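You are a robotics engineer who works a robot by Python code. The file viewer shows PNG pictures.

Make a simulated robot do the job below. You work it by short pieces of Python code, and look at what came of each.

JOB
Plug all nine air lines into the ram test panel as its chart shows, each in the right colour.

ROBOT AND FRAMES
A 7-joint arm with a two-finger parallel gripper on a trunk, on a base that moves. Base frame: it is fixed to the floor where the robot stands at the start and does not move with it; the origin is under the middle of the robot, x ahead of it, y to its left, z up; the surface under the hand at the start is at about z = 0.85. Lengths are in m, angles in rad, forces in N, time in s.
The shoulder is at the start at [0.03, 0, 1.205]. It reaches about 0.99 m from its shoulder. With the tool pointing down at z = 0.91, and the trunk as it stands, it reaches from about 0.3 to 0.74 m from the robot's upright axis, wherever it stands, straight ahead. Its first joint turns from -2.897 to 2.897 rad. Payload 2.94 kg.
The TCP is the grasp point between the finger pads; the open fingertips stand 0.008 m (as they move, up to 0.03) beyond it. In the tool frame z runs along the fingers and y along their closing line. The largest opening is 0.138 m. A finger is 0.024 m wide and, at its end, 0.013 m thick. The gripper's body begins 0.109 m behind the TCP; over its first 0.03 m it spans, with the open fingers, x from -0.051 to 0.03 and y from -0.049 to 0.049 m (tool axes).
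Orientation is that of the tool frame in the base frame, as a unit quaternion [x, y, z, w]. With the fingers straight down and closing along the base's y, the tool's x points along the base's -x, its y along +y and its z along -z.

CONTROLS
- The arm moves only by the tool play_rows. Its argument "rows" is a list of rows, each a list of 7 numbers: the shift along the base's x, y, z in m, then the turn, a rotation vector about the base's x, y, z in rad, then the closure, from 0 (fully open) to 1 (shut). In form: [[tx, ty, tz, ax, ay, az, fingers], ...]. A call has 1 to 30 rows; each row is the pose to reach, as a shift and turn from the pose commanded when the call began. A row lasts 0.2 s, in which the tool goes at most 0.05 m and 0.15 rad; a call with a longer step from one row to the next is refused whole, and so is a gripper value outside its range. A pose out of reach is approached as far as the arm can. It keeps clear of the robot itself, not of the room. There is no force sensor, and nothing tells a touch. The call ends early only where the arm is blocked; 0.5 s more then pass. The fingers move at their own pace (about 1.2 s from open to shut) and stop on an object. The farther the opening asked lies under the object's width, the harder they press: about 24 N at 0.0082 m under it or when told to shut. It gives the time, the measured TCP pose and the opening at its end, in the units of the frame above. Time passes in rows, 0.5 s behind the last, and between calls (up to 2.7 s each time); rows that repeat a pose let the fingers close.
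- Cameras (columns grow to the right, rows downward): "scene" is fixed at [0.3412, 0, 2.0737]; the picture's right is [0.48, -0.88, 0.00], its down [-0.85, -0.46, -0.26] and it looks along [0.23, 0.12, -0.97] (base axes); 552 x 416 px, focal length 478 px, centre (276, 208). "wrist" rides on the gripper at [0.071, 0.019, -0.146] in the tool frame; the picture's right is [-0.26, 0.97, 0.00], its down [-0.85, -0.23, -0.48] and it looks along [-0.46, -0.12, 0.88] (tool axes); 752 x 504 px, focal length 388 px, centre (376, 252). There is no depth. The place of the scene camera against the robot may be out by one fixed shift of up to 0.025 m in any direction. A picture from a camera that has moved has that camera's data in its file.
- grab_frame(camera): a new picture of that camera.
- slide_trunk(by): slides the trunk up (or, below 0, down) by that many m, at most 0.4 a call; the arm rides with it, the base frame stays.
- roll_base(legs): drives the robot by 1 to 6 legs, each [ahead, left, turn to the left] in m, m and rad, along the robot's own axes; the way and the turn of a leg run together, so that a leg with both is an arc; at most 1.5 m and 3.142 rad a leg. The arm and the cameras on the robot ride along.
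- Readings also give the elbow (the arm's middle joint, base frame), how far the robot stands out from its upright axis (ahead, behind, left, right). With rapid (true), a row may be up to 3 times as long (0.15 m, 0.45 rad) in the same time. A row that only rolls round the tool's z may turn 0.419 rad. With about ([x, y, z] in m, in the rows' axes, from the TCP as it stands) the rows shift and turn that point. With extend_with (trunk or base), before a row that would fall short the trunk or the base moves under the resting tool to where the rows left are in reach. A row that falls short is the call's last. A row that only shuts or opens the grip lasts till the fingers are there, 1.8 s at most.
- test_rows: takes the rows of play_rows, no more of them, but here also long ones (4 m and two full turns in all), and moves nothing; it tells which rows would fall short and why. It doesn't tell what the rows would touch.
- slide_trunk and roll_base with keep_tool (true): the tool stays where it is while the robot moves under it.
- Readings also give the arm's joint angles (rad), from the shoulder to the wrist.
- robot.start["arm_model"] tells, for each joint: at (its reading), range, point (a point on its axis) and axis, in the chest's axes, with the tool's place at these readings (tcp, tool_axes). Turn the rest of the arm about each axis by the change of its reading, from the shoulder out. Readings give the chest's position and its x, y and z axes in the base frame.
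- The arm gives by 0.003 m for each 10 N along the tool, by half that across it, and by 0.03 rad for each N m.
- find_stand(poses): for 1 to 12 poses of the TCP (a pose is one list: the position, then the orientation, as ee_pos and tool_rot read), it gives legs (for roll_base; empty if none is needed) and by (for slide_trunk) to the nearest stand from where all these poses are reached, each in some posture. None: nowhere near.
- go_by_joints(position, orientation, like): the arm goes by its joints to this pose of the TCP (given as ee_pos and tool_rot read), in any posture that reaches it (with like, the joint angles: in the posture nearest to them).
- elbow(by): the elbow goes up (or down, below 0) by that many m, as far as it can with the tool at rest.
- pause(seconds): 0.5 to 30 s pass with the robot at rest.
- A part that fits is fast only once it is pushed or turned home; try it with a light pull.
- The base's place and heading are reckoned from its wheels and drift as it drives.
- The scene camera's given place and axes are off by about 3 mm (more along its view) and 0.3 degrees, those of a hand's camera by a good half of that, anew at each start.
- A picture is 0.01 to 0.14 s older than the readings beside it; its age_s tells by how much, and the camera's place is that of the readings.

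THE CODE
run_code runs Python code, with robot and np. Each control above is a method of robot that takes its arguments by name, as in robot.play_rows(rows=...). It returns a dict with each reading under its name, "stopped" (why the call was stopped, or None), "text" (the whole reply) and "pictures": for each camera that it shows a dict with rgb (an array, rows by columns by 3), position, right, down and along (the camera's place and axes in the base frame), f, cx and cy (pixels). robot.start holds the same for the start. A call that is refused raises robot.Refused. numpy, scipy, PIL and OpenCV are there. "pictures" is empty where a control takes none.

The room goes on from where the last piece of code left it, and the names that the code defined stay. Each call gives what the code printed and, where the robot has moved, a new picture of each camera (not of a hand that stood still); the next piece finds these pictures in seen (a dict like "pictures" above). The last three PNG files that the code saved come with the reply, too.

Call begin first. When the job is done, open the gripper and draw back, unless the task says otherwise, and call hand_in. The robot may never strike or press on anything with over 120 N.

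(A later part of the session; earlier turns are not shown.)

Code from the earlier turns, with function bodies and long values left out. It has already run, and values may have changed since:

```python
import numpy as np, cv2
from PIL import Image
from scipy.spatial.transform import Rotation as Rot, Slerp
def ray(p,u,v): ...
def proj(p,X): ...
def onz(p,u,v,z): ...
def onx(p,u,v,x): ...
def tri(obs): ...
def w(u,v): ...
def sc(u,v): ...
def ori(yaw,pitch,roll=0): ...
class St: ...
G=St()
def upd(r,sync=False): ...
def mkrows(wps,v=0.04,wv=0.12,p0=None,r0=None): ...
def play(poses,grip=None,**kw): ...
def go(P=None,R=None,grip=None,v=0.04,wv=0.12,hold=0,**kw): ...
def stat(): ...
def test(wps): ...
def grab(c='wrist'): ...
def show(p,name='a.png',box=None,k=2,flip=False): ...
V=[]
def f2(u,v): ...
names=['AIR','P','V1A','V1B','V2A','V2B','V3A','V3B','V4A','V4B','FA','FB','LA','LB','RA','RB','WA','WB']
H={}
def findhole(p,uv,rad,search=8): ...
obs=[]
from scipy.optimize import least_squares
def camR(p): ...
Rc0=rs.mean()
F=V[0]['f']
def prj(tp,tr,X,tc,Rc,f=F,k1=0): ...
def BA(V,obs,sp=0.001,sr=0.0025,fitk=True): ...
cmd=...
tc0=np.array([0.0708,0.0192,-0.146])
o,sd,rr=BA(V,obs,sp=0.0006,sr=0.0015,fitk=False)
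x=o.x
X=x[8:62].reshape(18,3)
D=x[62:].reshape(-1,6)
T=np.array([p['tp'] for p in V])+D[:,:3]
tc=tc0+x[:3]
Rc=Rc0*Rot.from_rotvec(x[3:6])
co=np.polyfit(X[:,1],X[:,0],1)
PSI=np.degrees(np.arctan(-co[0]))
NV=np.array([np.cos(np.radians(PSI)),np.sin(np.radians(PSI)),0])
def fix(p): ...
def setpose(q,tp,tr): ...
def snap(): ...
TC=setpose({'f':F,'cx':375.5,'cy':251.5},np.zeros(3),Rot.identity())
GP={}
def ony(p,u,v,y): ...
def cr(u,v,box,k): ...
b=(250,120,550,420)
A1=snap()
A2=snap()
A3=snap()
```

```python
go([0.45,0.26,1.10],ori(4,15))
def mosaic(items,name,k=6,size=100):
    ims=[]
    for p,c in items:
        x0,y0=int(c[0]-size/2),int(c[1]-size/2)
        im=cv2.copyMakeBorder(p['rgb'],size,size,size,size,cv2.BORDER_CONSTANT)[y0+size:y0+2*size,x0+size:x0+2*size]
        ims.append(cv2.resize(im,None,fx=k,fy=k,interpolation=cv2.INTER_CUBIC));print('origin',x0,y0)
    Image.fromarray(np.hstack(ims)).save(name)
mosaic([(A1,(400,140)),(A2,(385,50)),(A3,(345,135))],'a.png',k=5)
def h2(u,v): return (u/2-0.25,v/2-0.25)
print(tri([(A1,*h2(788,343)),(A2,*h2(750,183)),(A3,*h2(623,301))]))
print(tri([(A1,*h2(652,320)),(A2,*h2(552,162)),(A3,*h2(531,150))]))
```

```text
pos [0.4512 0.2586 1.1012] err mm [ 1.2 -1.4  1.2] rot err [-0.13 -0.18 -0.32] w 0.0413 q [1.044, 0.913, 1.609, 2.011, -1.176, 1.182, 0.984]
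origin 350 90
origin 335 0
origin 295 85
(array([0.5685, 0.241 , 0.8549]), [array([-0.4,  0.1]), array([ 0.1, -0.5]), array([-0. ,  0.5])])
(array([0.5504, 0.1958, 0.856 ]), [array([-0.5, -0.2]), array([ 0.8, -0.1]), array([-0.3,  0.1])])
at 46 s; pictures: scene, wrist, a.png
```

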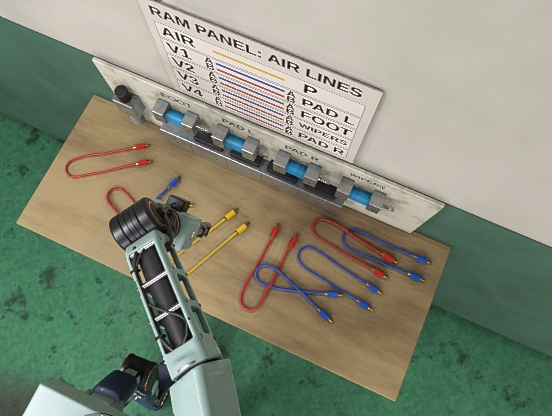

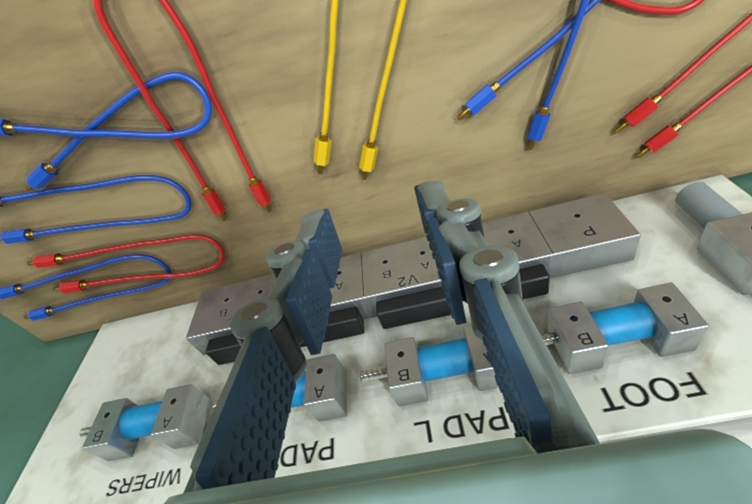

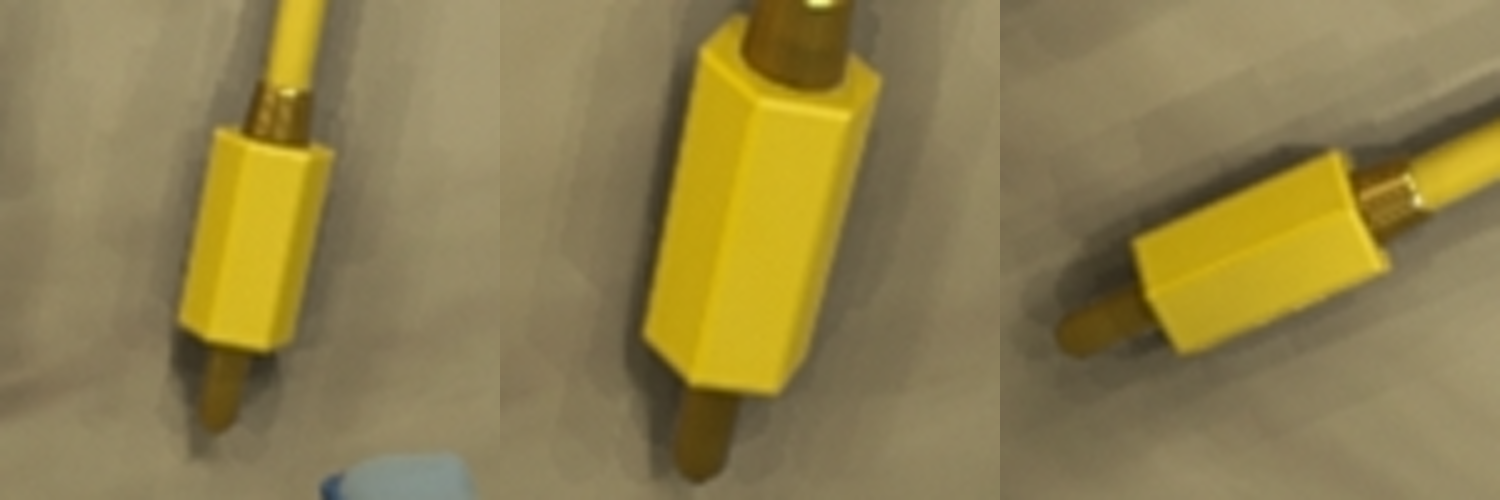

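```python
from scipy.ndimage import map_coordinates
DIM=dict(Lh=0.014,R=0.008,rp=0.0026,lp=0.014,rc=0.0045,lc=0.008)
def prot(yaw,pitch=0,roll=0): # plug frame: x along the pin
    return Rot.from_euler('ZYX',[yaw,-pitch,roll],degrees=True)
def hexv(D):
    a=np.arange(6)*np.pi/3;return np.c_[np.cos(a),np.sin(a)]*D['R']
def hit_body(o,P,D):
    # segments from o to P (plug frame) blocked by the body?
    a=np.arange(6)*np.pi/3+np.pi/6
    N=np.r_[np.c_[np.zeros(6),np.cos(a),np.sin(a)],[[1,0,0],[-1,0,0]]];h=np.r_[np.ones(6)*D['R']*np.cos(np.pi/6),D['Lh'],D['Lh']]+0.0004
    d=P-o;den=d@N.T;num=h-o@N.T
    with np.errstate(divide='ignore',invalid='ignore'): t=num/den
    t0=np.where(den<0,t,-1e9).max(1);t1=np.where(den>0,t,1e9).min(1)
    return (t0<t1)&(t0<1)
def samples(o,D):
    # returns list of (kind, f(D)->point, tangent)
    out=[];a=np.arange(6)*np.pi/3;u=np.c_[np.zeros(6),np.cos(a),np.sin(a)];ex=np.array([1.,0,0])
    nf=np.c_[np.zeros(6),np.cos(a+np.pi/6),np.sin(a+np.pi/6)]
    on=o/np.linalg.norm(o)
    vis=[(o@nf[i]-D['R']*0.866)/np.linalg.norm(o) for i in range(6)]
    # point = A*Lh + B*R + C*rp + E*lp
    Z=np.zeros(3)
    for i in range(6):
        v0,v1=vis[i-1],vis[i]
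        if max(v0,v1)>0:
            kind='sil' if min(v0,v1)<=0 else 'cre'
            if kind=='cre' and min(v0,v1)<0.3: continue
            for t in np.linspace(-0.85,0.85,12): out.append((kind,ex*t,u[i],Z,Z,ex,u[i]))
    for sg in (1,-1):
        ve=(o[0]*sg-D['Lh'])/np.linalg.norm(o)
        for i in range(6):
            if max(ve,vis[i])>0:
                kind='sil' if min(ve,vis[i])<=0 else 'cre'
                if kind=='cre' and min(ve,vis[i])<0.3: continue
                for t in (0.2,0.4,0.6,0.8):
                    B=u[i]*(1-t)+u[(i+1)%6]*t
                    side=np.cross(on,ex);side/=np.linalg.norm(side)
                    if kind=='sil' and sg==-1 and abs(B@side)*D['R']<D['rc']+0.0008 and (ve>0 or -ve<0.5): continue
                    if kind=='sil' and sg==1 and abs(B@side)*D['R']<D['rp']+0.0005 and ve>0: continue
                    out.append((kind,ex*sg,B,Z,Z,u[(i+1)%6]-u[i],ex*sg*(1 if ve<=0 else 0)+nf[i]*(1 if vis[i]<=0 else 0)))
    tipc=ex*(D['Lh']+D['lp']-D['rp']);w_=o-tipc;w_/=np.linalg.norm(w_)
    side=np.cross(w_,ex);side/=np.linalg.norm(side);fw=np.cross(side,w_)
    for t in np.linspace(0.1,1,8):
        for sg in (1,-1): out.append(('pin',ex,Z,side*sg-ex*t,ex*t,ex,side*sg))
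    for an in np.linspace(-70,70,9):
        c,s_=np.cos(np.radians(an)),np.sin(np.radians(an));n=fw*c+side*s_
        out.append(('pin',ex,Z,n-ex,ex,-fw*s_+side*c,n))
    K=np.array([q[0] for q in out]);M=np.array([q[1:5] for q in out]);T=np.array([q[5] for q in out]);O=np.array([q[6] for q in out])
    P=np.einsum('nij,i->nj',M,[D['Lh'],D['R'],D['rp'],D['lp']])
    keep=~((K=='pin')&hit_body(o,P,D)) if o[0]<D['Lh'] else ~((K=='pin')&(on[0]>0.5))
    return K[keep],M[keep],T[keep],O[keep]
def feats(p,col):
    if ('ft',col) not in p:
        im=p['rgb'].astype(np.float32);R_,G_,B_=im[...,0],im[...,1],im[...,2]
        f={'y':(R_+G_)/2-B_,'r':R_-G_,'b':B_-R_}[col]
        p[('ft',col)]={'sil':f,'cre':im.mean(2),'pin':200*(R_-B_)/(R_+B_+20)}
    return p[('ft',col)]
def edges(p,c,R,col,D,rad,mask=None):
    o=R.inv().apply(p['position']-c);K,M,T,O=samples(o,D)
    P=np.einsum('nij,i->nj',M,[D['Lh'],D['R'],D['rp'],D['lp']])
    W=R.apply(P)+c;uv=proj(p,W);t=proj(p,W+R.apply(T)*1e-4)-uv;t/=np.linalg.norm(t,axis=1,keepdims=True)+1e-12
    n=np.c_[t[:,1],-t[:,0]]
    cen=np.where((K=='pin')[:,None],proj(p,R.apply(np.c_[np.minimum(P[:,0],D['Lh']+D['lp']-D['rp']),0*P[:,:2]])+c),proj(p,c)[None])
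    n*=np.where(((uv-cen)*n).sum(1)<0,-1,1)[:,None]
    ss=np.arange(-rad-1,rad+1.01,0.25);ft=feats(p,col);res=[]
    for i in range(len(K)):
        if not(3<uv[i,0]<748 and 3<uv[i,1]<500): continue
        if mask is not None and mask[int(round(uv[i,1])),int(round(uv[i,0]))]: continue
        q=uv[i]+ss[:,None]*n[i]
        pr=sum(map_coordinates(ft[K[i]],[q[:,1]+e*t[i,1],q[:,0]+e*t[i,0]],order=1,mode='nearest') for e in(-0.6,0,0.6))/3
        g=pr[:-8]-pr[8:];s2=ss[4:-4]
        if K[i]=='cre': g=np.abs(g)
        j=(g*np.exp(-0.5*(s2/(rad*1.2))**2)).argmax()
        if j==0 or j==len(g)-1 or g[j]<{'sil':25,'cre':7,'pin':18}[K[i]]: continue
        wv=np.clip(g-0.6*g[j],0,None)*(np.abs(s2-s2[j])<=1.3);d=(wv*s2).sum()/wv.sum()
        res.append((K[i],M[i],uv[i]+d*n[i],n[i]))
    return res
def fitplug(views,c,R,col,prior=None,fitdim=False,rads=(6,4,3,2,2,1.5),mask=None,D=None):
    D=dict(DIM if D is None else D);c=np.array(c,float)
    for rad in rads:
        E=[edges(p,c,R,col,D,rad,mask) for p in views]
        A=[(np.array([e[1] for e in e_]),np.array([e[2] for e in e_]),np.array([e[3] for e in e_]),np.array([{'sil':1,'cre':0.6,'pin':0.8}[e[0]] for e in e_])) if len(e_) else None for e_ in E]
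        d0=np.array([D['Lh'],D['R'],D['rp'],D['lp']])
        def res(x):
            cc=c+x[:3];RR=R*Rot.from_rotvec(x[3:6]);dd=d0+(x[6:10] if fitdim else 0);r=[]
            for k,(p,a) in enumerate(zip(views,A)):
                if a is None: continue
                off=x[10+2*k:12+2*k] if len(views)>1 else 0
                r.append(((proj(p,RR.apply(np.einsum('nij,i->nj',a[0],dd))+cc)+off-a[1])*a[2]).sum(1)*a[3]/0.3)
            r.append(np.r_[x[:3]/0.01,x[3:6]/0.2,x[6:10]/0.003,x[10:]/0.6])
            if prior is not None: r.append(prior(cc,RR))
            return np.concatenate(r)
        o=least_squares(res,np.zeros(10+2*len(views)),loss='cauchy',f_scale=max(1.5,rad*1.2),x_scale=np.r_[[1e-3]*3,[0.05]*3,[1e-3]*4,[1]*(2*len(views))],max_nfev=25)
        c=c+o.x[:3];R=R*Rot.from_rotvec(o.x[3:6])
        if fitdim: D['Lh'],D['R'],D['rp'],D['lp']=d0+o.x[6:10]
    ne=sum(len(e) for e in E);rr=res(o.x*np.r_[np.zeros(10),np.ones(2*len(views))])[:ne]*0.3 if ne else np.zeros(1)
    return dict(c=c,R=R,D=D,n=ne,inl=int((np.abs(rr)<0.6).sum()),med=float(np.median(np.abs(rr))),E=E,col=col,off=o.x[10:])
def pinfo(f):
    a=f['R'].apply([1,0,0]);e=f['R'].as_euler('ZYX',degrees=True)
    return f"c {f['c']} yaw {e[0]:.1f} pitch {-e[1]:.1f} roll {(e[2]+30)%60-30:.0f} n {f['n']} inl {f['inl']} med {f['med']:.2f}"
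def overlay(p,f,k=5,size=100,cen=None,extra=[]):
    c,R,D=f['c'],f['R'],f['D'];cen=proj(p,c) if cen is None else cen
    x0,y0=int(cen[0]-size/2),int(cen[1]-size/2);m=600
    im=cv2.copyMakeBorder(p['rgb'],m,m,m,m,cv2.BORDER_CONSTANT)[y0+m:y0+m+size,x0+m:x0+m+size]
    im=np.ascontiguousarray(cv2.resize(im,None,fx=k,fy=k,interpolation=cv2.INTER_CUBIC))
    K,M,T,O=samples(R.inv().apply(p['position']-c),D)
    uv=proj(p,R.apply(np.einsum('nij,i->nj',M,[D['Lh'],D['R'],D['rp'],D['lp']]))+c)
    for q in uv: cv2.circle(im,tuple(np.round((q-[x0,y0]+0.5)*k-0.5).astype(int)),1,(255,255,255),-1)
    for X_ in extra: cv2.drawMarker(im,tuple(np.round((proj(p,X_)-[x0,y0]+0.5)*k-0.5).astype(int)),(0,255,0),cv2.MARKER_CROSS,12,1)
    return im
def save(ims,name='a.png'): Image.fromarray(np.hstack(ims)).save(name)
R1=prot(-1);f1=fitplug([A1,A2,A3],np.array([0.5685,0.241,0.855])-R1.apply([0.025,0,0]),R1,'y')
print(pinfo(f1))
f1=fitplug([A1,A2,A3],f1['c'],f1['R'],'y',fitdim=True);print(pinfo(f1),f1['D'],f1['off'])
R2=prot(3);f2_=fitplug([A1,A2,A3],np.array([0.5504,0.1958,0.856])-R2.apply([0.025,0,0]),R2,'y',D=f1['D'])
f2_=fitplug([A1,A2,A3],f2_['c'],f2_['R'],'y',fitdim=True,D=f1['D']);print(pinfo(f2_),f2_['D'],f2_['off'])
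save([overlay(p,f1) for p in (A1,A2,A3)])
```

```text
c [0.5499 0.25   0.8459] yaw -21.5 pitch 2.8 roll 0 n 139 inl 131 med 0.11
c [0.5455 0.2501 0.8541] yaw -22.1 pitch 1.2 roll 2 n 239 inl 238 med 0.11 {'Lh': np.float64(0.013216232034562781), 'R': np.float64(0.007966567248992985), 'rp': np.float64(0.002507349408117471), 'lp': np.float64(0.013861208430351496), 'rc': 0.0045, 'lc': 0.008} [-0.0994  0.7342 -0.147  -0.0571 -0.5716  0.9191]
c [0.5277 0.2045 0.8544] yaw -21.7 pitch -0.3 roll 1 n 243 inl 243 med 0.09 {'Lh': np.float64(0.012977229415941193), 'R': np.float64(0.007996317124922792), 'rp': np.float64(0.0025593702434094346), 'lp': np.float64(0.014187339814106704), 'rc': 0.0045, 'lc': 0.008} [ 0.2346  0.4528 -0.5906 -0.3087 -0.2173  1.2751]
at 46 s; pictures: a.png
```

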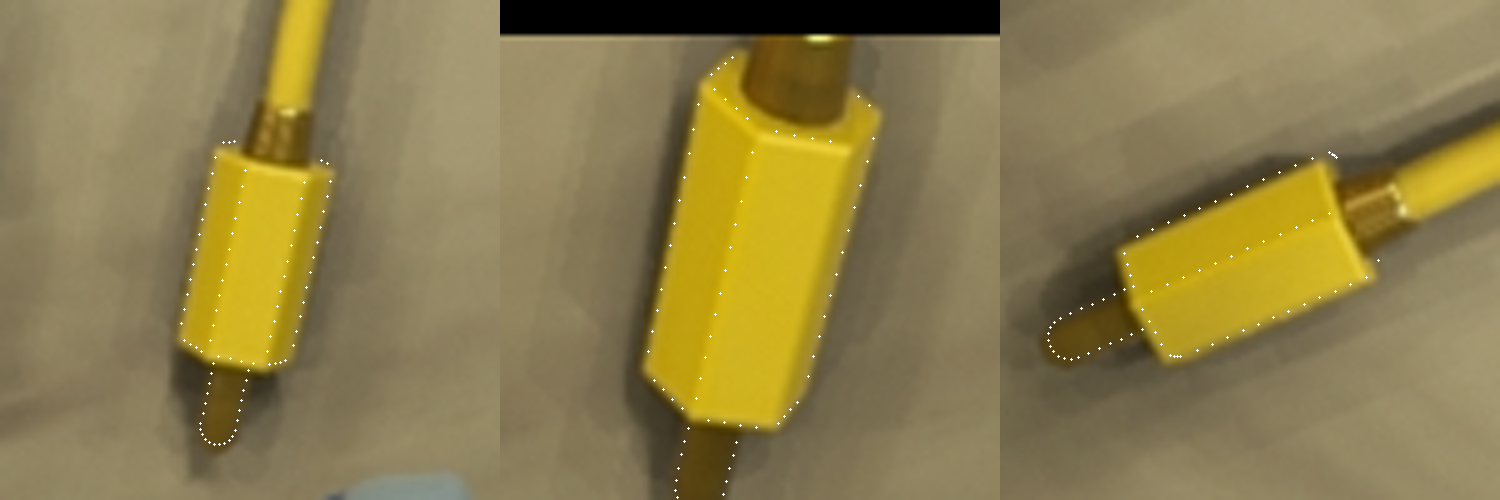

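```python
DIM.update(Lh=0.013,R=0.008,rp=0.0025,lp=0.014)
ZT=0.8473
PARK=([0.30,0.33,1.16],ori(4,25))
go(*PARK)
S=grab('scene')
# register scene camera on known points
pts3=np.array([f1['c'],f2_['c'],H['WB'],H['RB']]);pts2=np.array([(690,643),(727,685),(1118,626),(929,547)])/3-0.5+1/6
def scn(p,off):
    q=dict(p);q['position']=p['position']+off;q['cx']=275.5;q['cy']=207.5;return q
o=least_squares(lambda x:np.r_[(proj(scn(S,x),pts3)-pts2).ravel(),x/0.02],np.zeros(3));SOFF=o.x;print(SOFF,o.fun)
def topmap(p,name='a.png',z=ZT+0.005,xr=(0.25,0.78),yr=(-0.35,0.80),res=0.0008):
    xs=np.arange(xr[1],xr[0],-res);ys=np.arange(yr[1],yr[0],-res)
    Y,X_=np.meshgrid(ys,xs);P=np.stack([X_,Y,np.full_like(X_,z)],-1)
    uv=proj(p,P).astype(np.float32);uv[((P-p['position'])@p['along'])<0.01]=-10
    im=cv2.remap(p['rgb'],uv[...,0],uv[...,1],cv2.INTER_CUBIC)
    for x_ in np.arange(np.ceil(xr[0]*10),xr[1]*10)/10:
        r_=int((xr[1]-x_)/res);im[r_,::4]=255;cv2.putText(im,f'{x_:.1f}',(2,r_-2),0,0.5,(255,255,255),1)
    for y_ in np.arange(np.ceil(yr[0]*10),yr[1]*10)/10:
        c_=min(int((yr[1]-y_)/res),im.shape[1]-1);im[::4,c_]=255;cv2.putText(im,f'{y_:.1f}',(c_+2,im.shape[0]-4),0,0.5,(255,255,255),1)
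    for n in names[:10]:
        cv2.circle(im,(int((yr[1]-H[n][1])/res),int((xr[1]-H[n][0])/res)),3,(0,255,0),-1)
    if name: Image.fromarray(im).save(name)
    return im
def smap(**k): return topmap(scn(grab('scene'),SOFF),**k)
_=smap()
```

```text
pos [0.2989 0.3285 1.1612] err mm [-1.1 -1.5  1.2] rot err [ 0.01 -0.21  0.23] w 0.0413 q [1.29, 0.744, 2.185, 2.412, -1.07, 1.171, 1.407]
[-0.0091 -0.0018 -0.0109] [ 0.4121 -0.3587 -0.1335 -0.361   0.0748  0.7225 -0.3339 -0.038  -0.4563 -0.0923 -0.546 ]
at 48 s; pictures: scene, wrist, a.png
```

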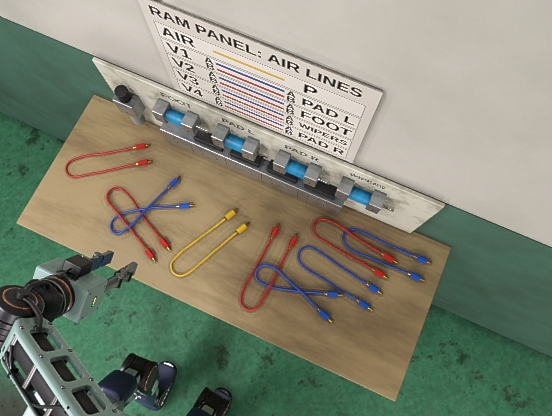

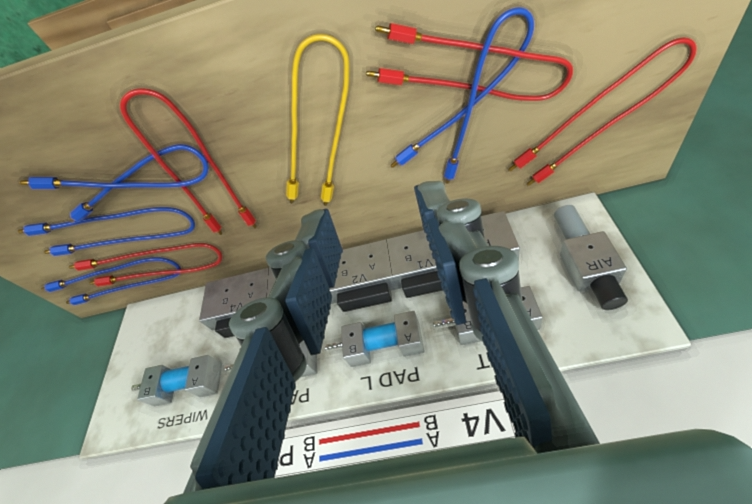

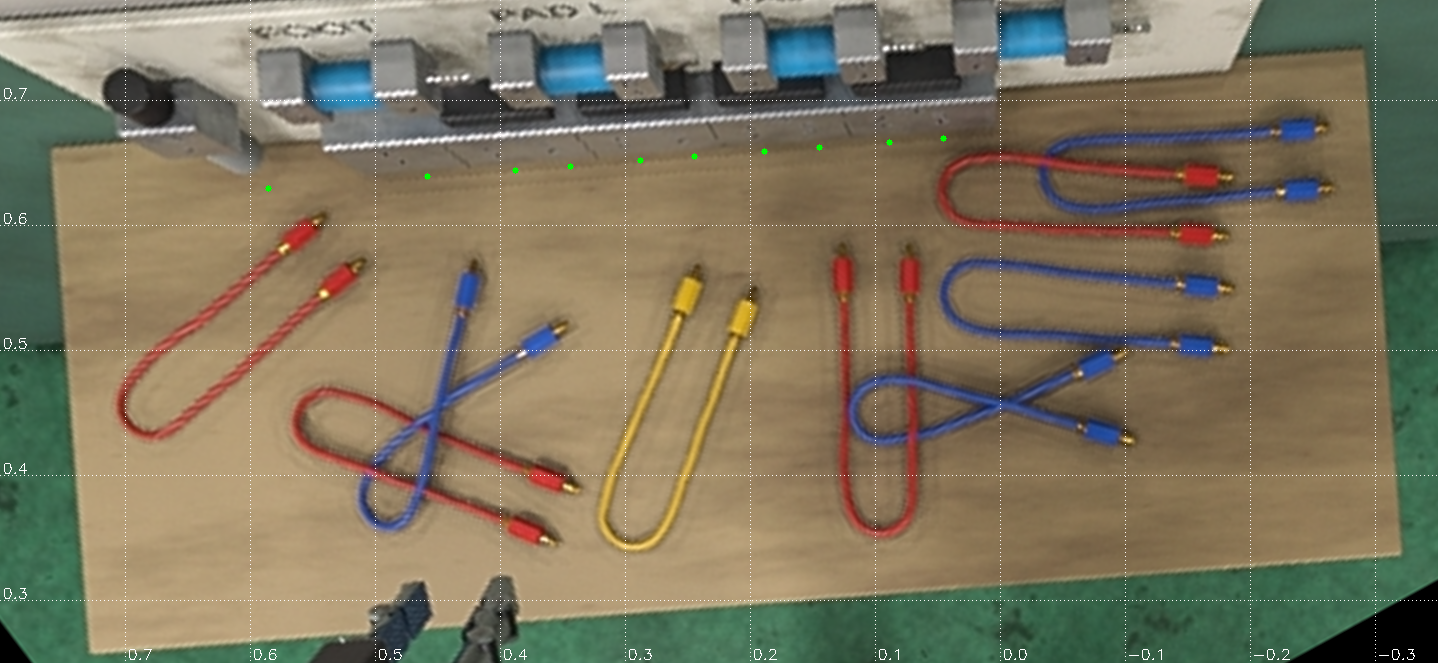

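```python
Rs=ori(4,80,-90)
test([([0.52,0.22,1.40],ori(4,70)),([0.52,0.22,1.40],Rs)])
go([0.45,0.25,1.35],ori(4,70));go([0.52,0.22,1.40],Rs,grip=0.85,hold=2)
S=scn(grab('scene'),SOFF)
# rectify onto the tool's x-z plane
zs=np.arange(0.06,-0.34,-0.0005);xs=np.arange(-0.15,0.15,0.0005)
Zg,Xg=np.meshgrid(zs,xs);P=G.rot.apply(np.c_[Xg.ravel(),0*Xg.ravel(),Zg.ravel()])+G.pos
uv=proj(S,P).reshape(*Xg.shape,2).astype(np.float32);im=cv2.remap(S['rgb'],uv[...,0],uv[...,1],cv2.INTER_CUBIC)
for z_ in np.arange(-0.3,0.06,0.05): c_=int((0.06-z_)/0.0005);im[::4,c_]=255;cv2.putText(im,f'{z_:.2f}',(c_+2,12),0,0.45,(255,255,255),1)
for x_ in np.arange(-0.1,0.11,0.05): r_=int((x_+0.15)/0.0005);im[r_,::4]=255;cv2.putText(im,f'{x_:.2f}',(2,r_-2),0,0.45,(255,255,255),1)
Image.fromarray(im).save('a.png')
```

```text
every row is in reach
pos [0.449  0.2458 1.3477] err mm [-1.  -4.2 -2.3] rot err [-0.15 -0.12 -0.19] w 0.0413 q [1.585, 0.929, 2.313, 2.386, -1.838, 1.045, 1.438]
pos [0.5207 0.219  1.4007] err mm [ 0.7 -1.   0.7] rot err [-0.34  0.1   0.06] w 0.0212 q [1.756, 0.677, 2.143, 2.238, -2.136, 0.639, 0.122]
at 53 s; pictures: scene, wrist, a.png
```

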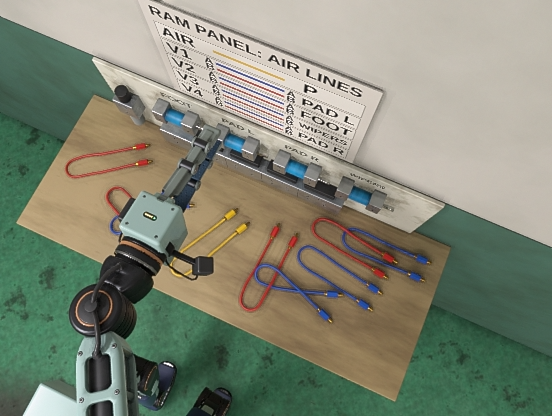

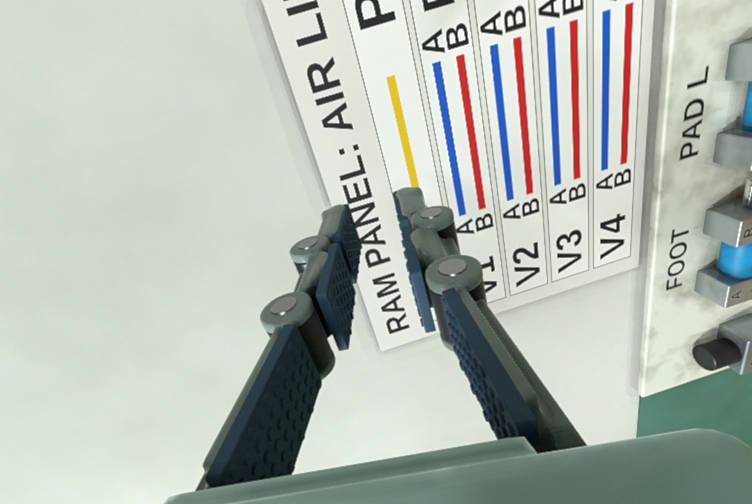

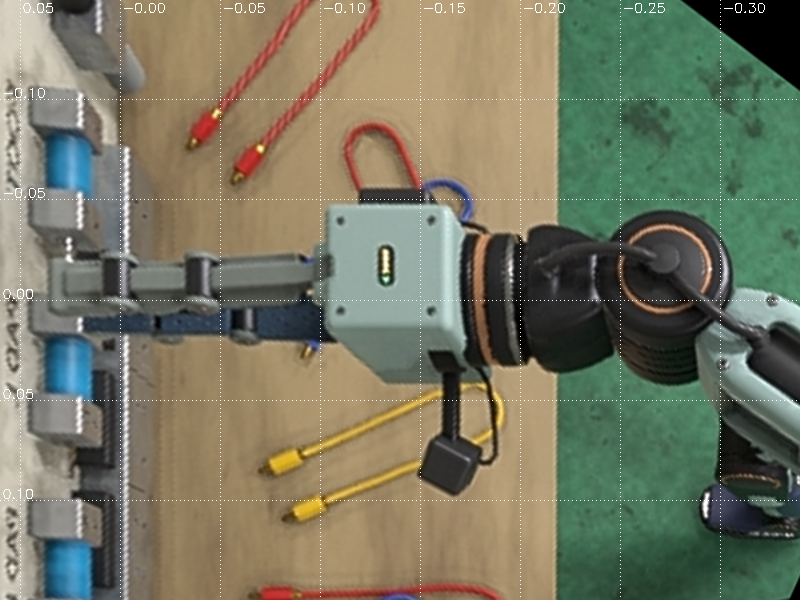

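```python
TH=25.;ZTIP=0.027
def wg(w): return 1-w/0.1377
def axis(f): return f['R'].apply([1,0,0])
def yawof(f): a=axis(f);return np.degrees(np.arctan2(a[1],a[0]))
def pitchof(f): return np.degrees(np.arcsin(axis(f)[2]))
def grasp_pose(f,th=TH,back=0.001,gap=0.001):
    a=axis(f);pit=pitchof(f)
    R=ori(yawof(f),th+pit);t=np.radians(th+pit)
    g=f['c']-back*a
    # put the plug's axis through (0,0,zg); fingertip corner stays above the table
    zg=0.020
    P=g-R.apply([0,0,zg]);low=min((P+R.apply([sx*0.012,0,ZTIP]))[2] for sx in(1,-1))
    if low<ZT+gap: P=P-R.apply([0,0,1])*(ZT+gap-low)/np.cos(t)
    return P,R
go([0.45,0.25,1.30],ori(4,60));go([0.48,0.22,1.05],ori(-10,25),grip=wg(0.032))
P,R=grasp_pose(f2_);print(P)
go(P+[0,0,0.04],R,hold=2);B1=snap()
zpri=lambda z,s=0.001:(lambda c,R_:np.array([(c[2]-z)/s]))
fa=fitplug([B1],f2_['c'],f2_['R'],'y');print(pinfo(fa))
fa=fitplug([B1],f2_['c'],f2_['R'],'y',prior=zpri(0.8543));print(pinfo(fa))
P,R=grasp_pose(fa)
go(P+[0,0,0.012],R,hold=2,v=0.02);B2=snap()
fb=fitplug([B2],fa['c'],fa['R'],'y');print(pinfo(fb))
save([overlay(B1,fa),overlay(B2,fb)])
```

```text
pos [0.4493 0.2495 1.2986] err mm [-0.7 -0.5 -1.4] rot err [ 0.07 -0.16  0.01] w 0.0212 q [1.576, 0.859, 2.231, 2.353, -1.681, 0.988, 1.375]
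pos [0.4798 0.2187 1.0481] err mm [-0.2 -1.3 -1.9] rot err [ 0.17 -0.18  0.16] w 0.0321 q [1.045, 0.897, 1.435, 2.128, -1.499, 1.005, 1.391]
[0.5168 0.2089 0.8778]
pos [0.5179 0.2095 0.9189] err mm [1.1 0.6 1.1] rot err [-0.19  0.02 -0.09] w 0.0321 q [0.798, 1.115, 1.108, 1.995, -1.798, 1.009, 1.738]
c [0.5295 0.2047 0.8563] yaw -21.5 pitch 0.8 roll 0 n 76 inl 75 med 0.07
c [0.5297 0.2046 0.856 ] yaw -21.4 pitch 1.0 roll 0 n 75 inl 75 med 0.09
pos [0.5181 0.2077 0.8898] err mm [-0.7 -1.2 -0. ] rot err [-0.09 -0.07 -0.22] w 0.0321 q [0.764, 1.161, 1.047, 1.991, -1.902, 0.993, 1.815]
c [0.5291 0.2046 0.8559] yaw -21.4 pitch 0.6 roll 1 n 68 inl 65 med 0.15
at 61 s; pictures: scene, wrist, a.png
```

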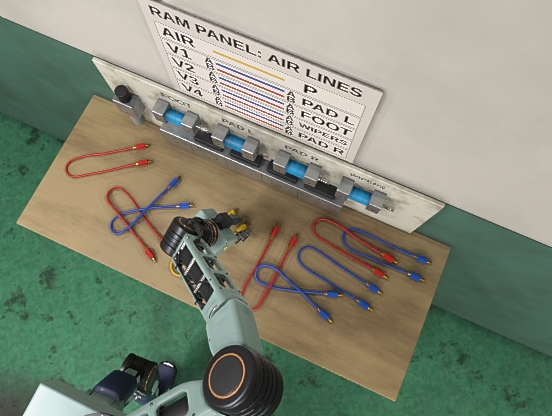

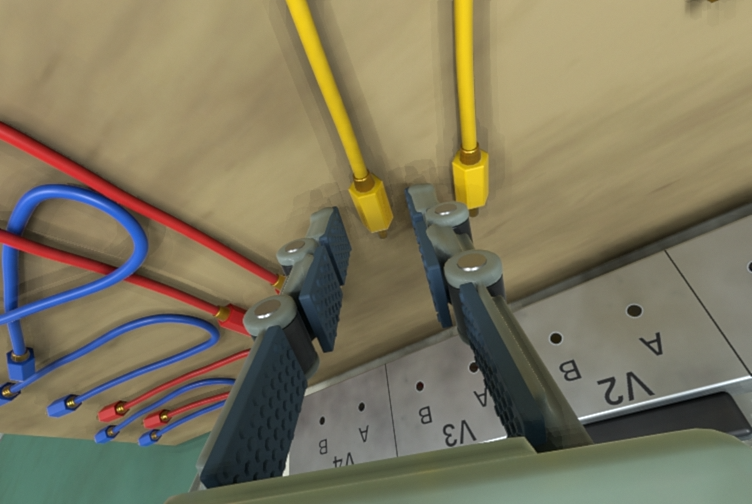

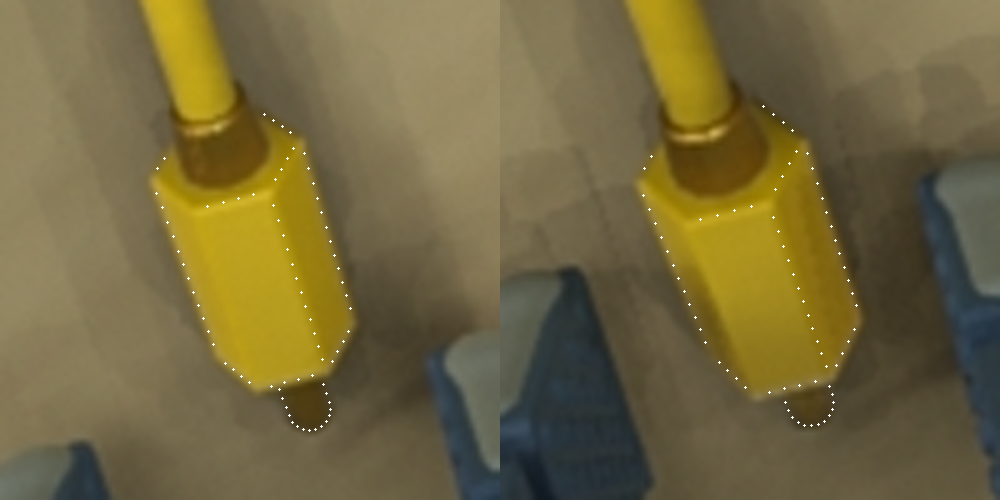

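```python
P,R=grasp_pose(fb)
go(P,R,v=0.006,hold=1);B3=snap()
def totool(p,f): return dict(f,c=p['tr'].inv().apply(f['c']-p['tp']),R=p['tr'].inv()*f['R'])
def toworld(tp,tr,f): return dict(f,c=tr.apply(f['c'])+tp,R=tr*f['R'])
def astool(p):
    q={k:v for k,v in p.items()};return setpose(q,np.zeros(3),Rot.identity())
def tinfo(h):
    a=axis(h);return f"tool c {h['c']*1000} tilt {np.degrees(np.arctan2(a[2],-a[0])):.1f} side {np.degrees(np.arcsin(a[1])):.1f} tip {(h['c']+0.027*a)*1000} n {h['n']} inl {h['inl']} med {h['med']:.2f}"
fc=fitplug([B3],fb['c'],fb['R'],'y');print(pinfo(fc));h0=totool(B3,fc);print(tinfo(h0))
go(grip=1.0,hold=3);B4=snap()
def handprior(h0,s=0.002):
    return lambda c,R_:np.r_[(c-h0['c'])[[0,2]]/s,c[1]/0.0005,R_.apply([1,0,0])[1]/0.01]
def fithand(p,h0,s=0.002,rolls=(0,30),rads=(4,3,2,2,1.5)):
    q=astool(p);best=None
    for ro in rolls:
        c=h0['c']*[1,0,1]
        f=fitplug([q],c,h0['R']*Rot.from_euler('x',ro,degrees=True),h0['col'],prior=handprior(h0,s),rads=rads)
        if best is None or f['inl']>best['inl']: best=f
    best['q']=q;return best
h1=fithand(B4,h0);print(tinfo(h1))
go(G.cp+[0,0,0.05],v=0.015,hold=2);B5=snap()
h2=fithand(B5,h1);print(tinfo(h2))
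save([overlay(B3,fc),overlay(h1['q'],h1),overlay(h2['q'],h2)])
```

```text
pos [0.5191 0.2086 0.8815] err mm [ 0.7 -0.2  3.7] rot err [-0.23 -0.42  0.18] w 0.0321 q [0.766, 1.185, 1.044, 1.986, -1.929, 0.997, 1.813]
c [0.5295 0.203  0.8549] yaw -20.9 pitch 0.2 roll 1 n 61 inl 57 med 0.19
tool c [ 2.336  -0.8439 27.5451] tilt 25.9 side 0.3 tip [-21.9577  -0.6925  39.3262] n 61 inl 57 med 0.19
pos [0.5196 0.209  0.8804] err mm [1.2 0.2 2.6] rot err [-0.1  -0.33  0.2 ] w 0.0159 q [0.766, 1.185, 1.044, 1.986, -1.925, 0.993, 1.812]
tool c [ 0.4299 -0.4767 28.1647] tilt 25.0 side 0.7 tip [-24.0407  -0.1391  39.5698] n 61 inl 53 med 0.18
pos [0.5181 0.2073 0.9278] err mm [-0.3 -1.5 -0. ] rot err [-0.03 -0.12  0.08] w 0.0159 q [0.806, 1.096, 1.121, 2.007, -1.803, 1.007, 1.74]
tool c [ 0.3088 -0.4841 28.7776] tilt 25.8 side 0.5 tip [-23.9992  -0.2439  40.5276] n 62 inl 54 med 0.18
at 64 s; pictures: scene, wrist, a.png
```

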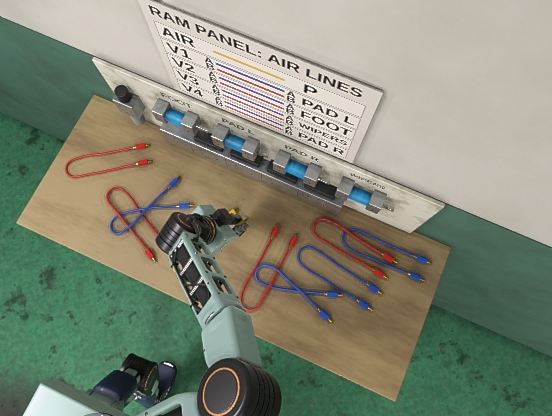

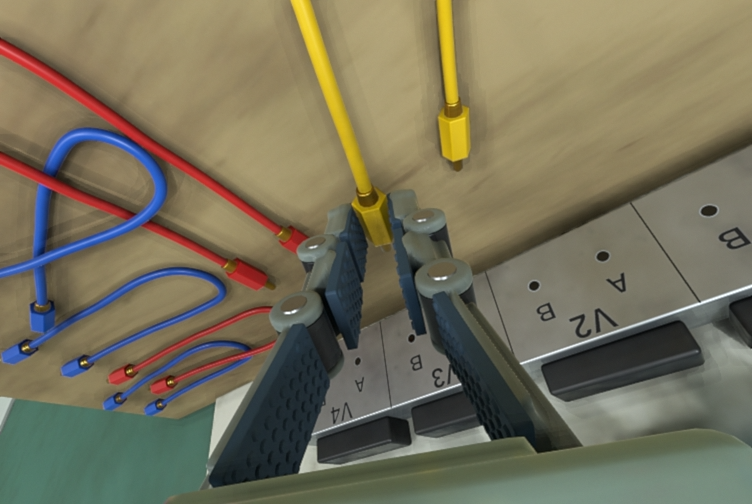

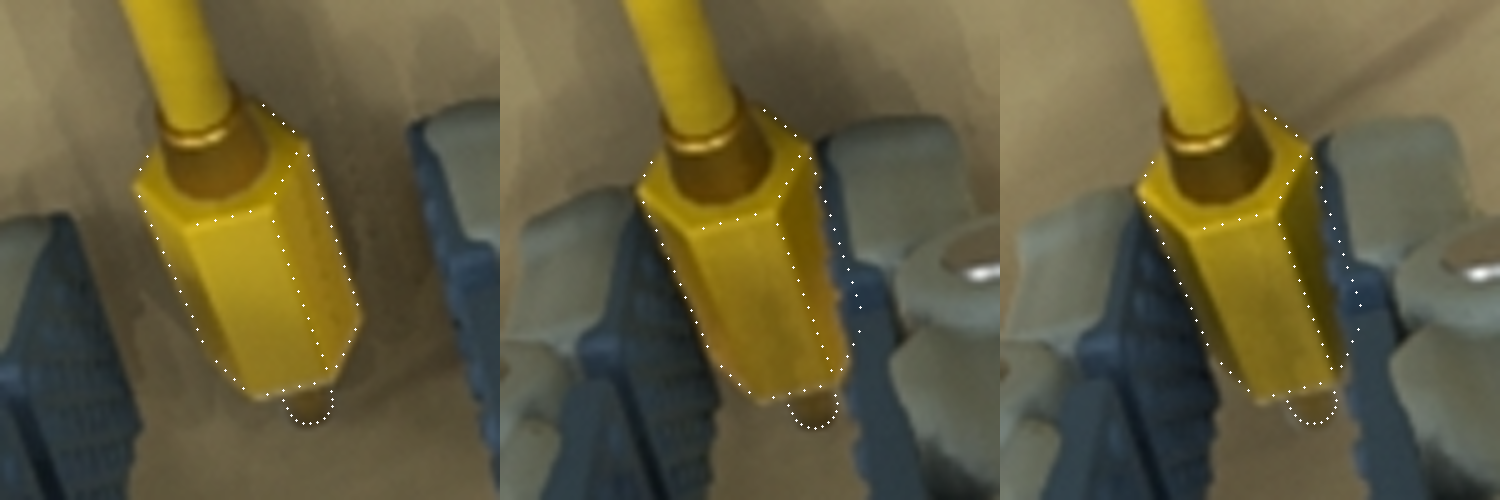

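```python
ZTIP=0.030
go(G.cp+[0,0.02,0.07],v=0.02,hold=2);B6=snap()
go(G.cp+[0,0.02,0.08],v=0.02,hold=4);B7=snap()
Image.fromarray(np.hstack([B6['rgb'],B7['rgb']])).save('a.png')
show(grab('scene'),'b.png',box=(80,120,380,340),k=4)
```

```text
pos [0.5192 0.2284 0.9964] err mm [ 0.8 -0.4 -1.4] rot err [-0.14 -0.1   0.05] w 0.0159 q [0.815, 0.983, 1.246, 1.991, -1.614, 1.063, 1.653]
pos [0.5177 0.2492 1.0798] err mm [-0.7  0.4  2. ] rot err [-0.03 -0.12  0.08] w 0.0159 q [0.84, 0.883, 1.398, 1.932, -1.428, 1.161, 1.543]
at 68 s; pictures: scene, wrist, a.png, b.png
```

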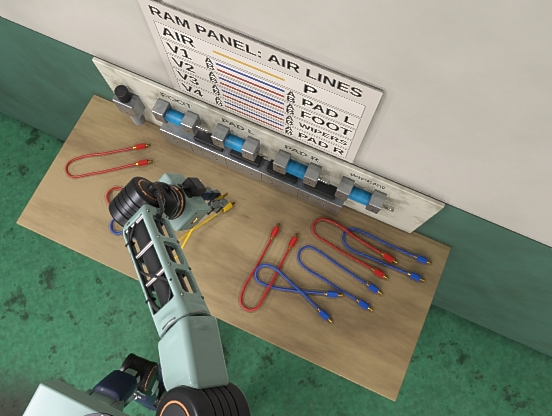

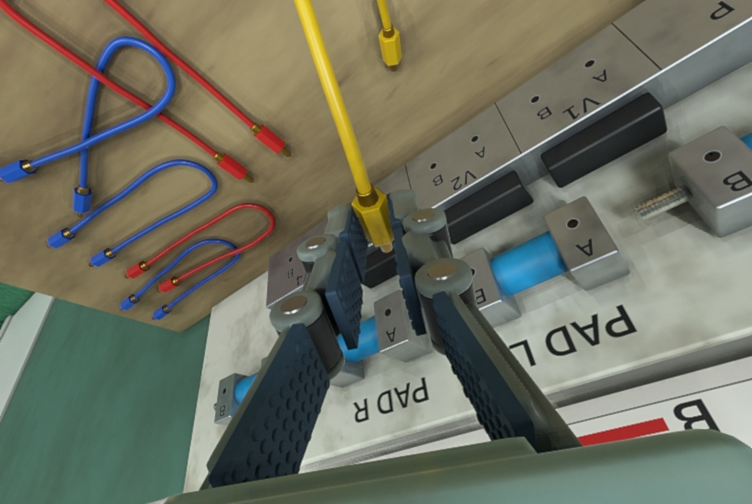

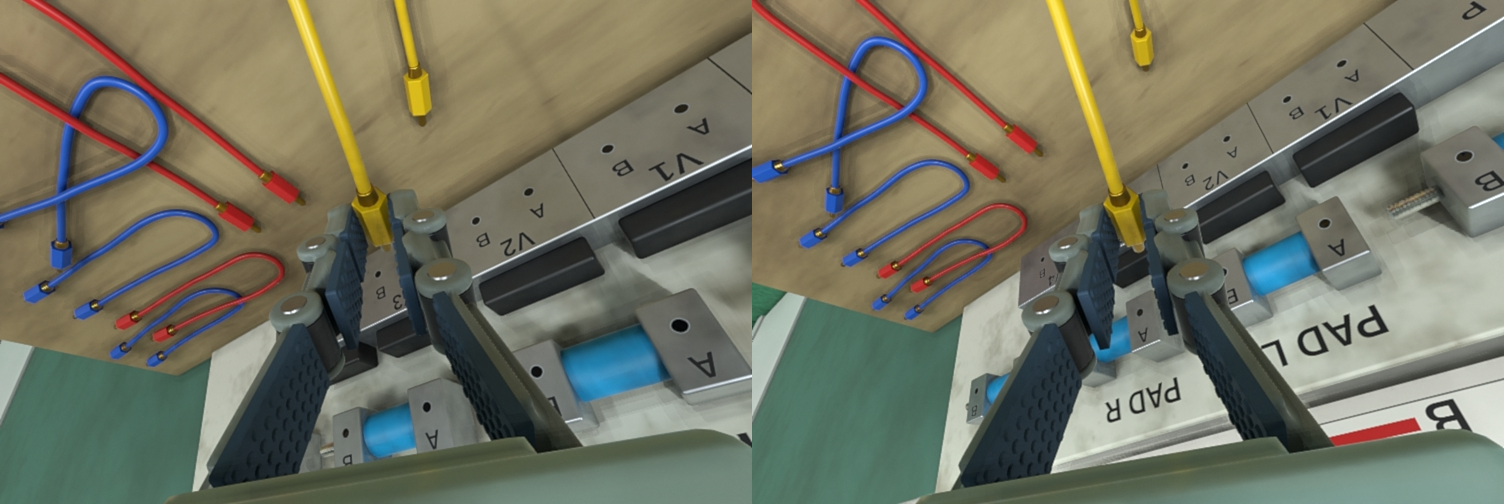

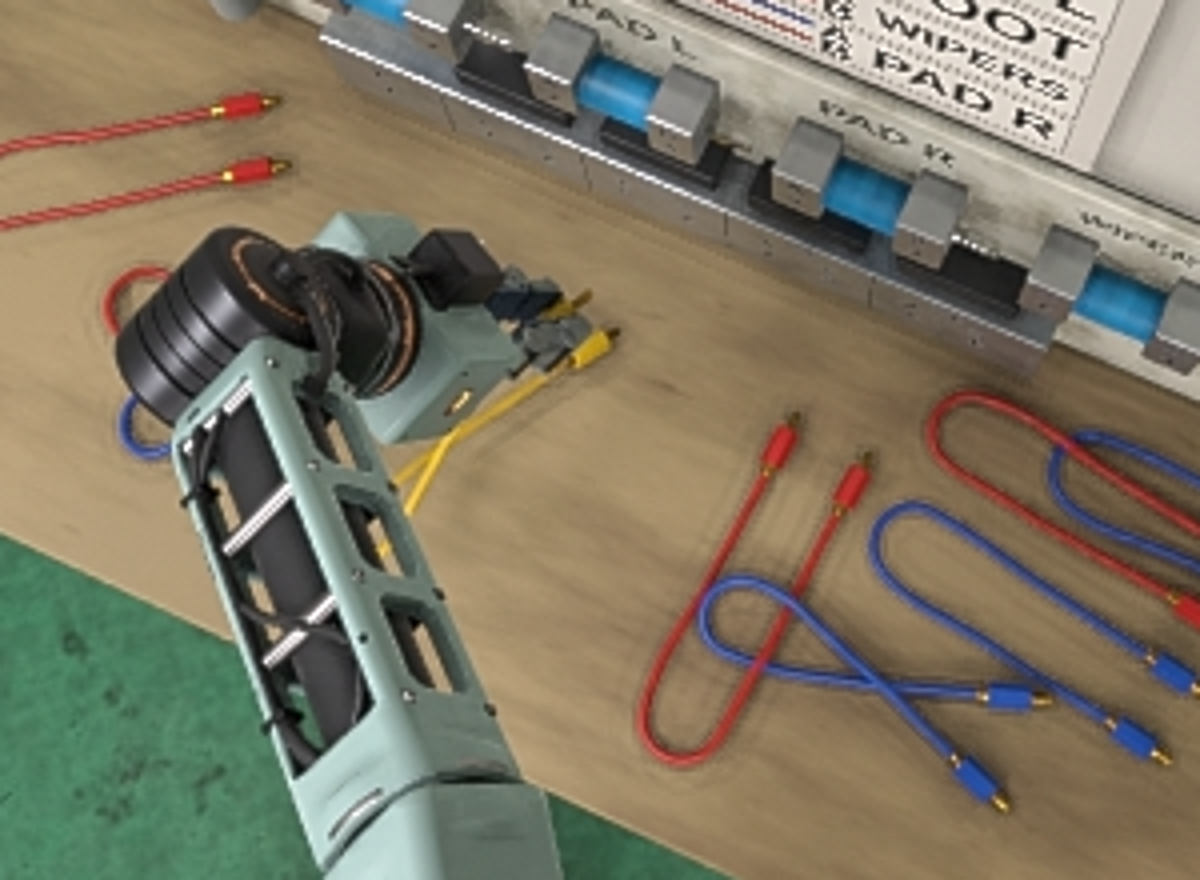

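```python
h3=fithand(B7,h2,rolls=(0,));print(tinfo(h3))
go([0.50,0.27,1.16],ori(4,25),v=0.02,hold=2);B8=snap()
go([0.50,0.27,1.24],v=0.02,hold=6);B9=snap()
h4=fithand(B9,h3,rolls=(0,15));print(tinfo(h4))
Image.fromarray(np.hstack([B8['rgb'],B9['rgb']])).save('a.png')
show(grab('scene'),'b.png',box=(80,120,380,340),k=3)
save([overlay(h3['q'],h3),overlay(h4['q'],h4)],'c.png')
```

```text
tool c [ 0.287  -0.4869 28.8606] tilt 25.8 side 0.4 tip [-24.0193  -0.3004  40.6152] n 64 inl 58 med 0.20
pos [0.5005 0.268  1.1626] err mm [ 0.5 -2.   2.6] rot err [0.   0.04 0.23] w 0.0159 q [1.028, 0.895, 1.682, 1.916, -1.26, 1.182, 0.979]
pos [0.5002 0.2705 1.24  ] err mm [0.2 0.5 0. ] rot err [-0.09  0.04  0.09] w 0.0159 q [1.037, 0.84, 1.799, 1.766, -1.141, 1.321, 0.873]
tool c [-9.9635 -1.9102 52.4029] tilt 19.2 side -1.0 tip [-35.451   -2.3888  61.3   ] n 52 inl 43 med 0.20
at 74 s; pictures: scene, wrist, a.png, b.png, c.png
```

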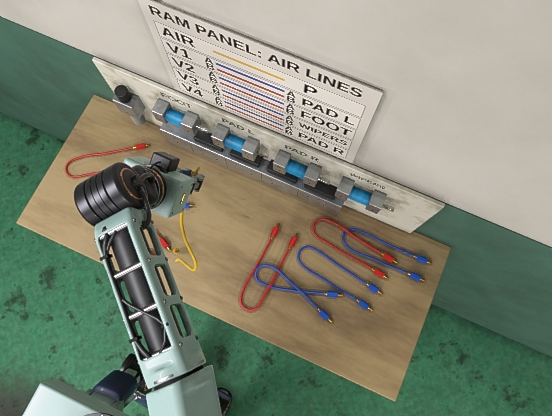

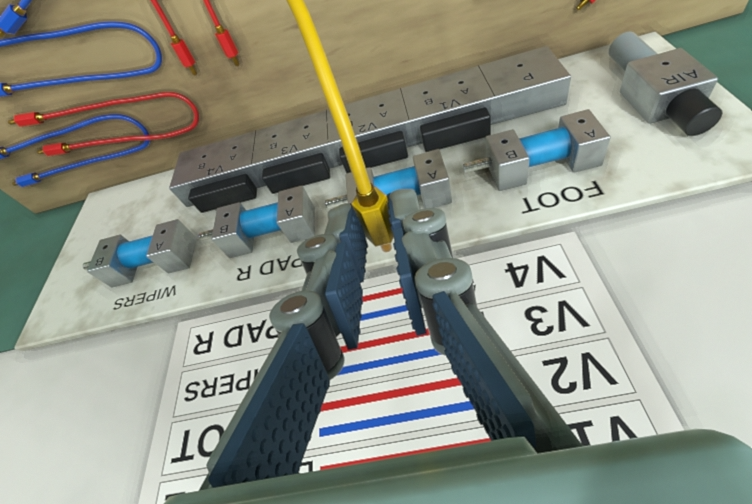

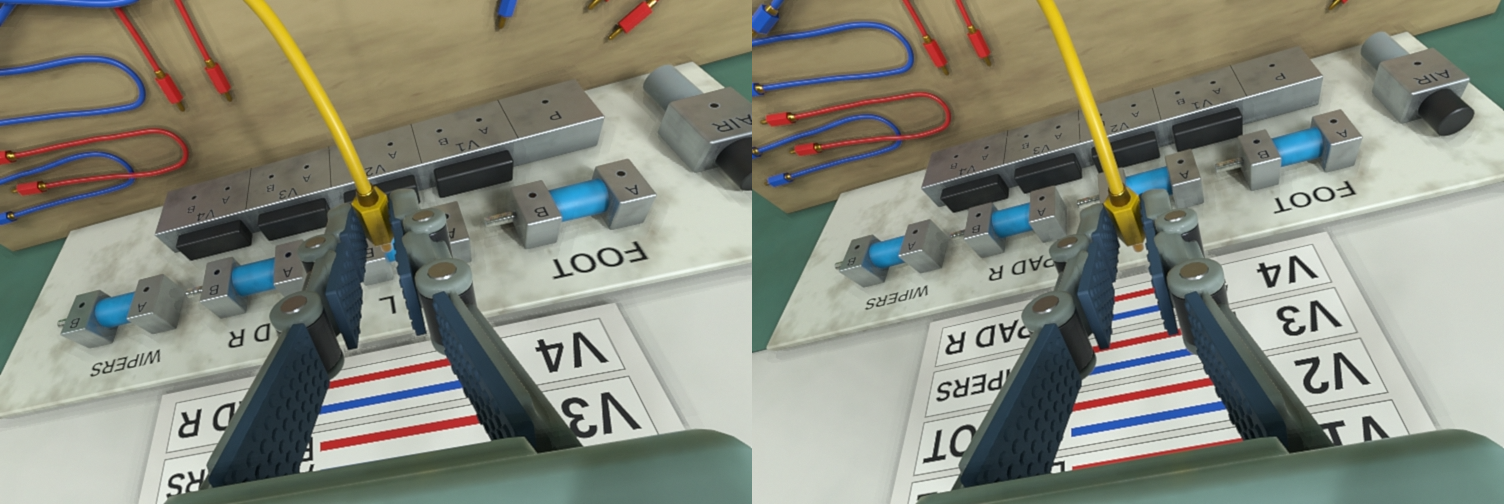

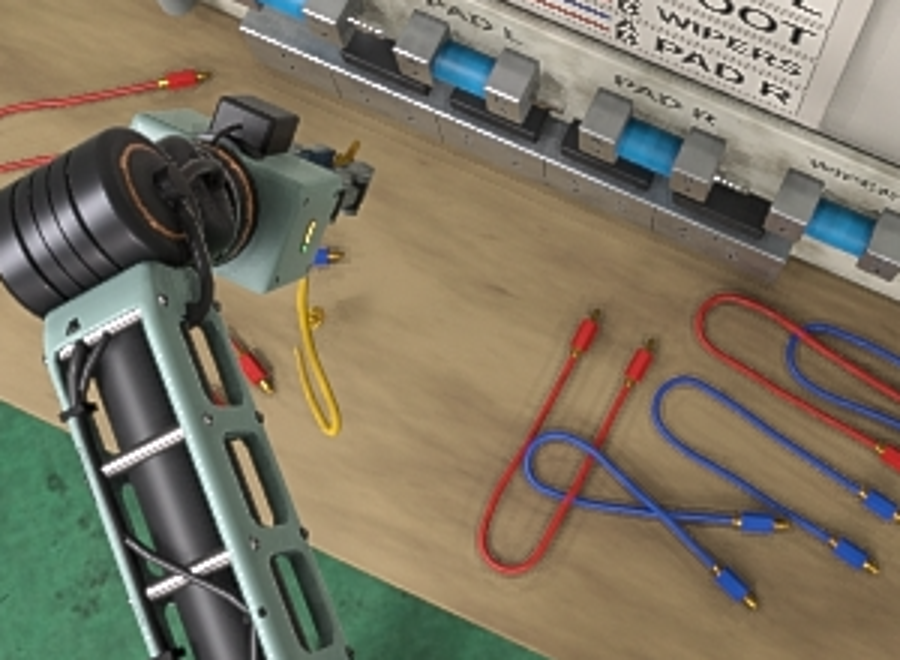

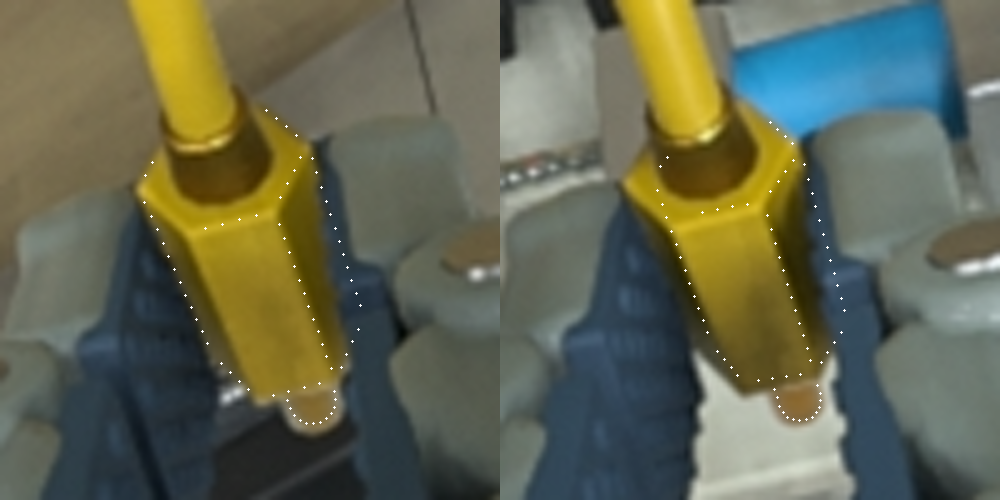

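```python
Sa=scn(grab('scene'),SOFF);Pa=G.cp.copy()
for z in (0.86,0.9,0.95): print(onz(Sa,185,226,z))
go([0.53,0.27,1.26],v=0.02);go([0.53,0.60,1.26],v=0.025,hold=8)
Sb=scn(grab('scene'),SOFF);Pb=G.cp.copy()
show(Sb,'b.png',box=(0,60,300,280),k=4)
```

```text
[0.4602 0.3345 0.86  ]
[0.4559 0.3233 0.9   ]
[0.4506 0.3094 0.95  ]
pos [0.53   0.2686 1.2619] err mm [ 0.  -1.4  1.9] rot err [-0.17  0.04 -0.05] w 0.0159 q [0.948, 0.834, 1.742, 1.614, -1.131, 1.36, 0.794]
pos [0.5305 0.5989 1.2601] err mm [ 0.5 -1.1  0.1] rot err [-0.08 -0.21  0.09] w 0.0159 q [-0.141, 0.918, 1.325, 0.948, -1.29, 1.553, 1.042]
at 83 s; pictures: scene, wrist, b.png
```

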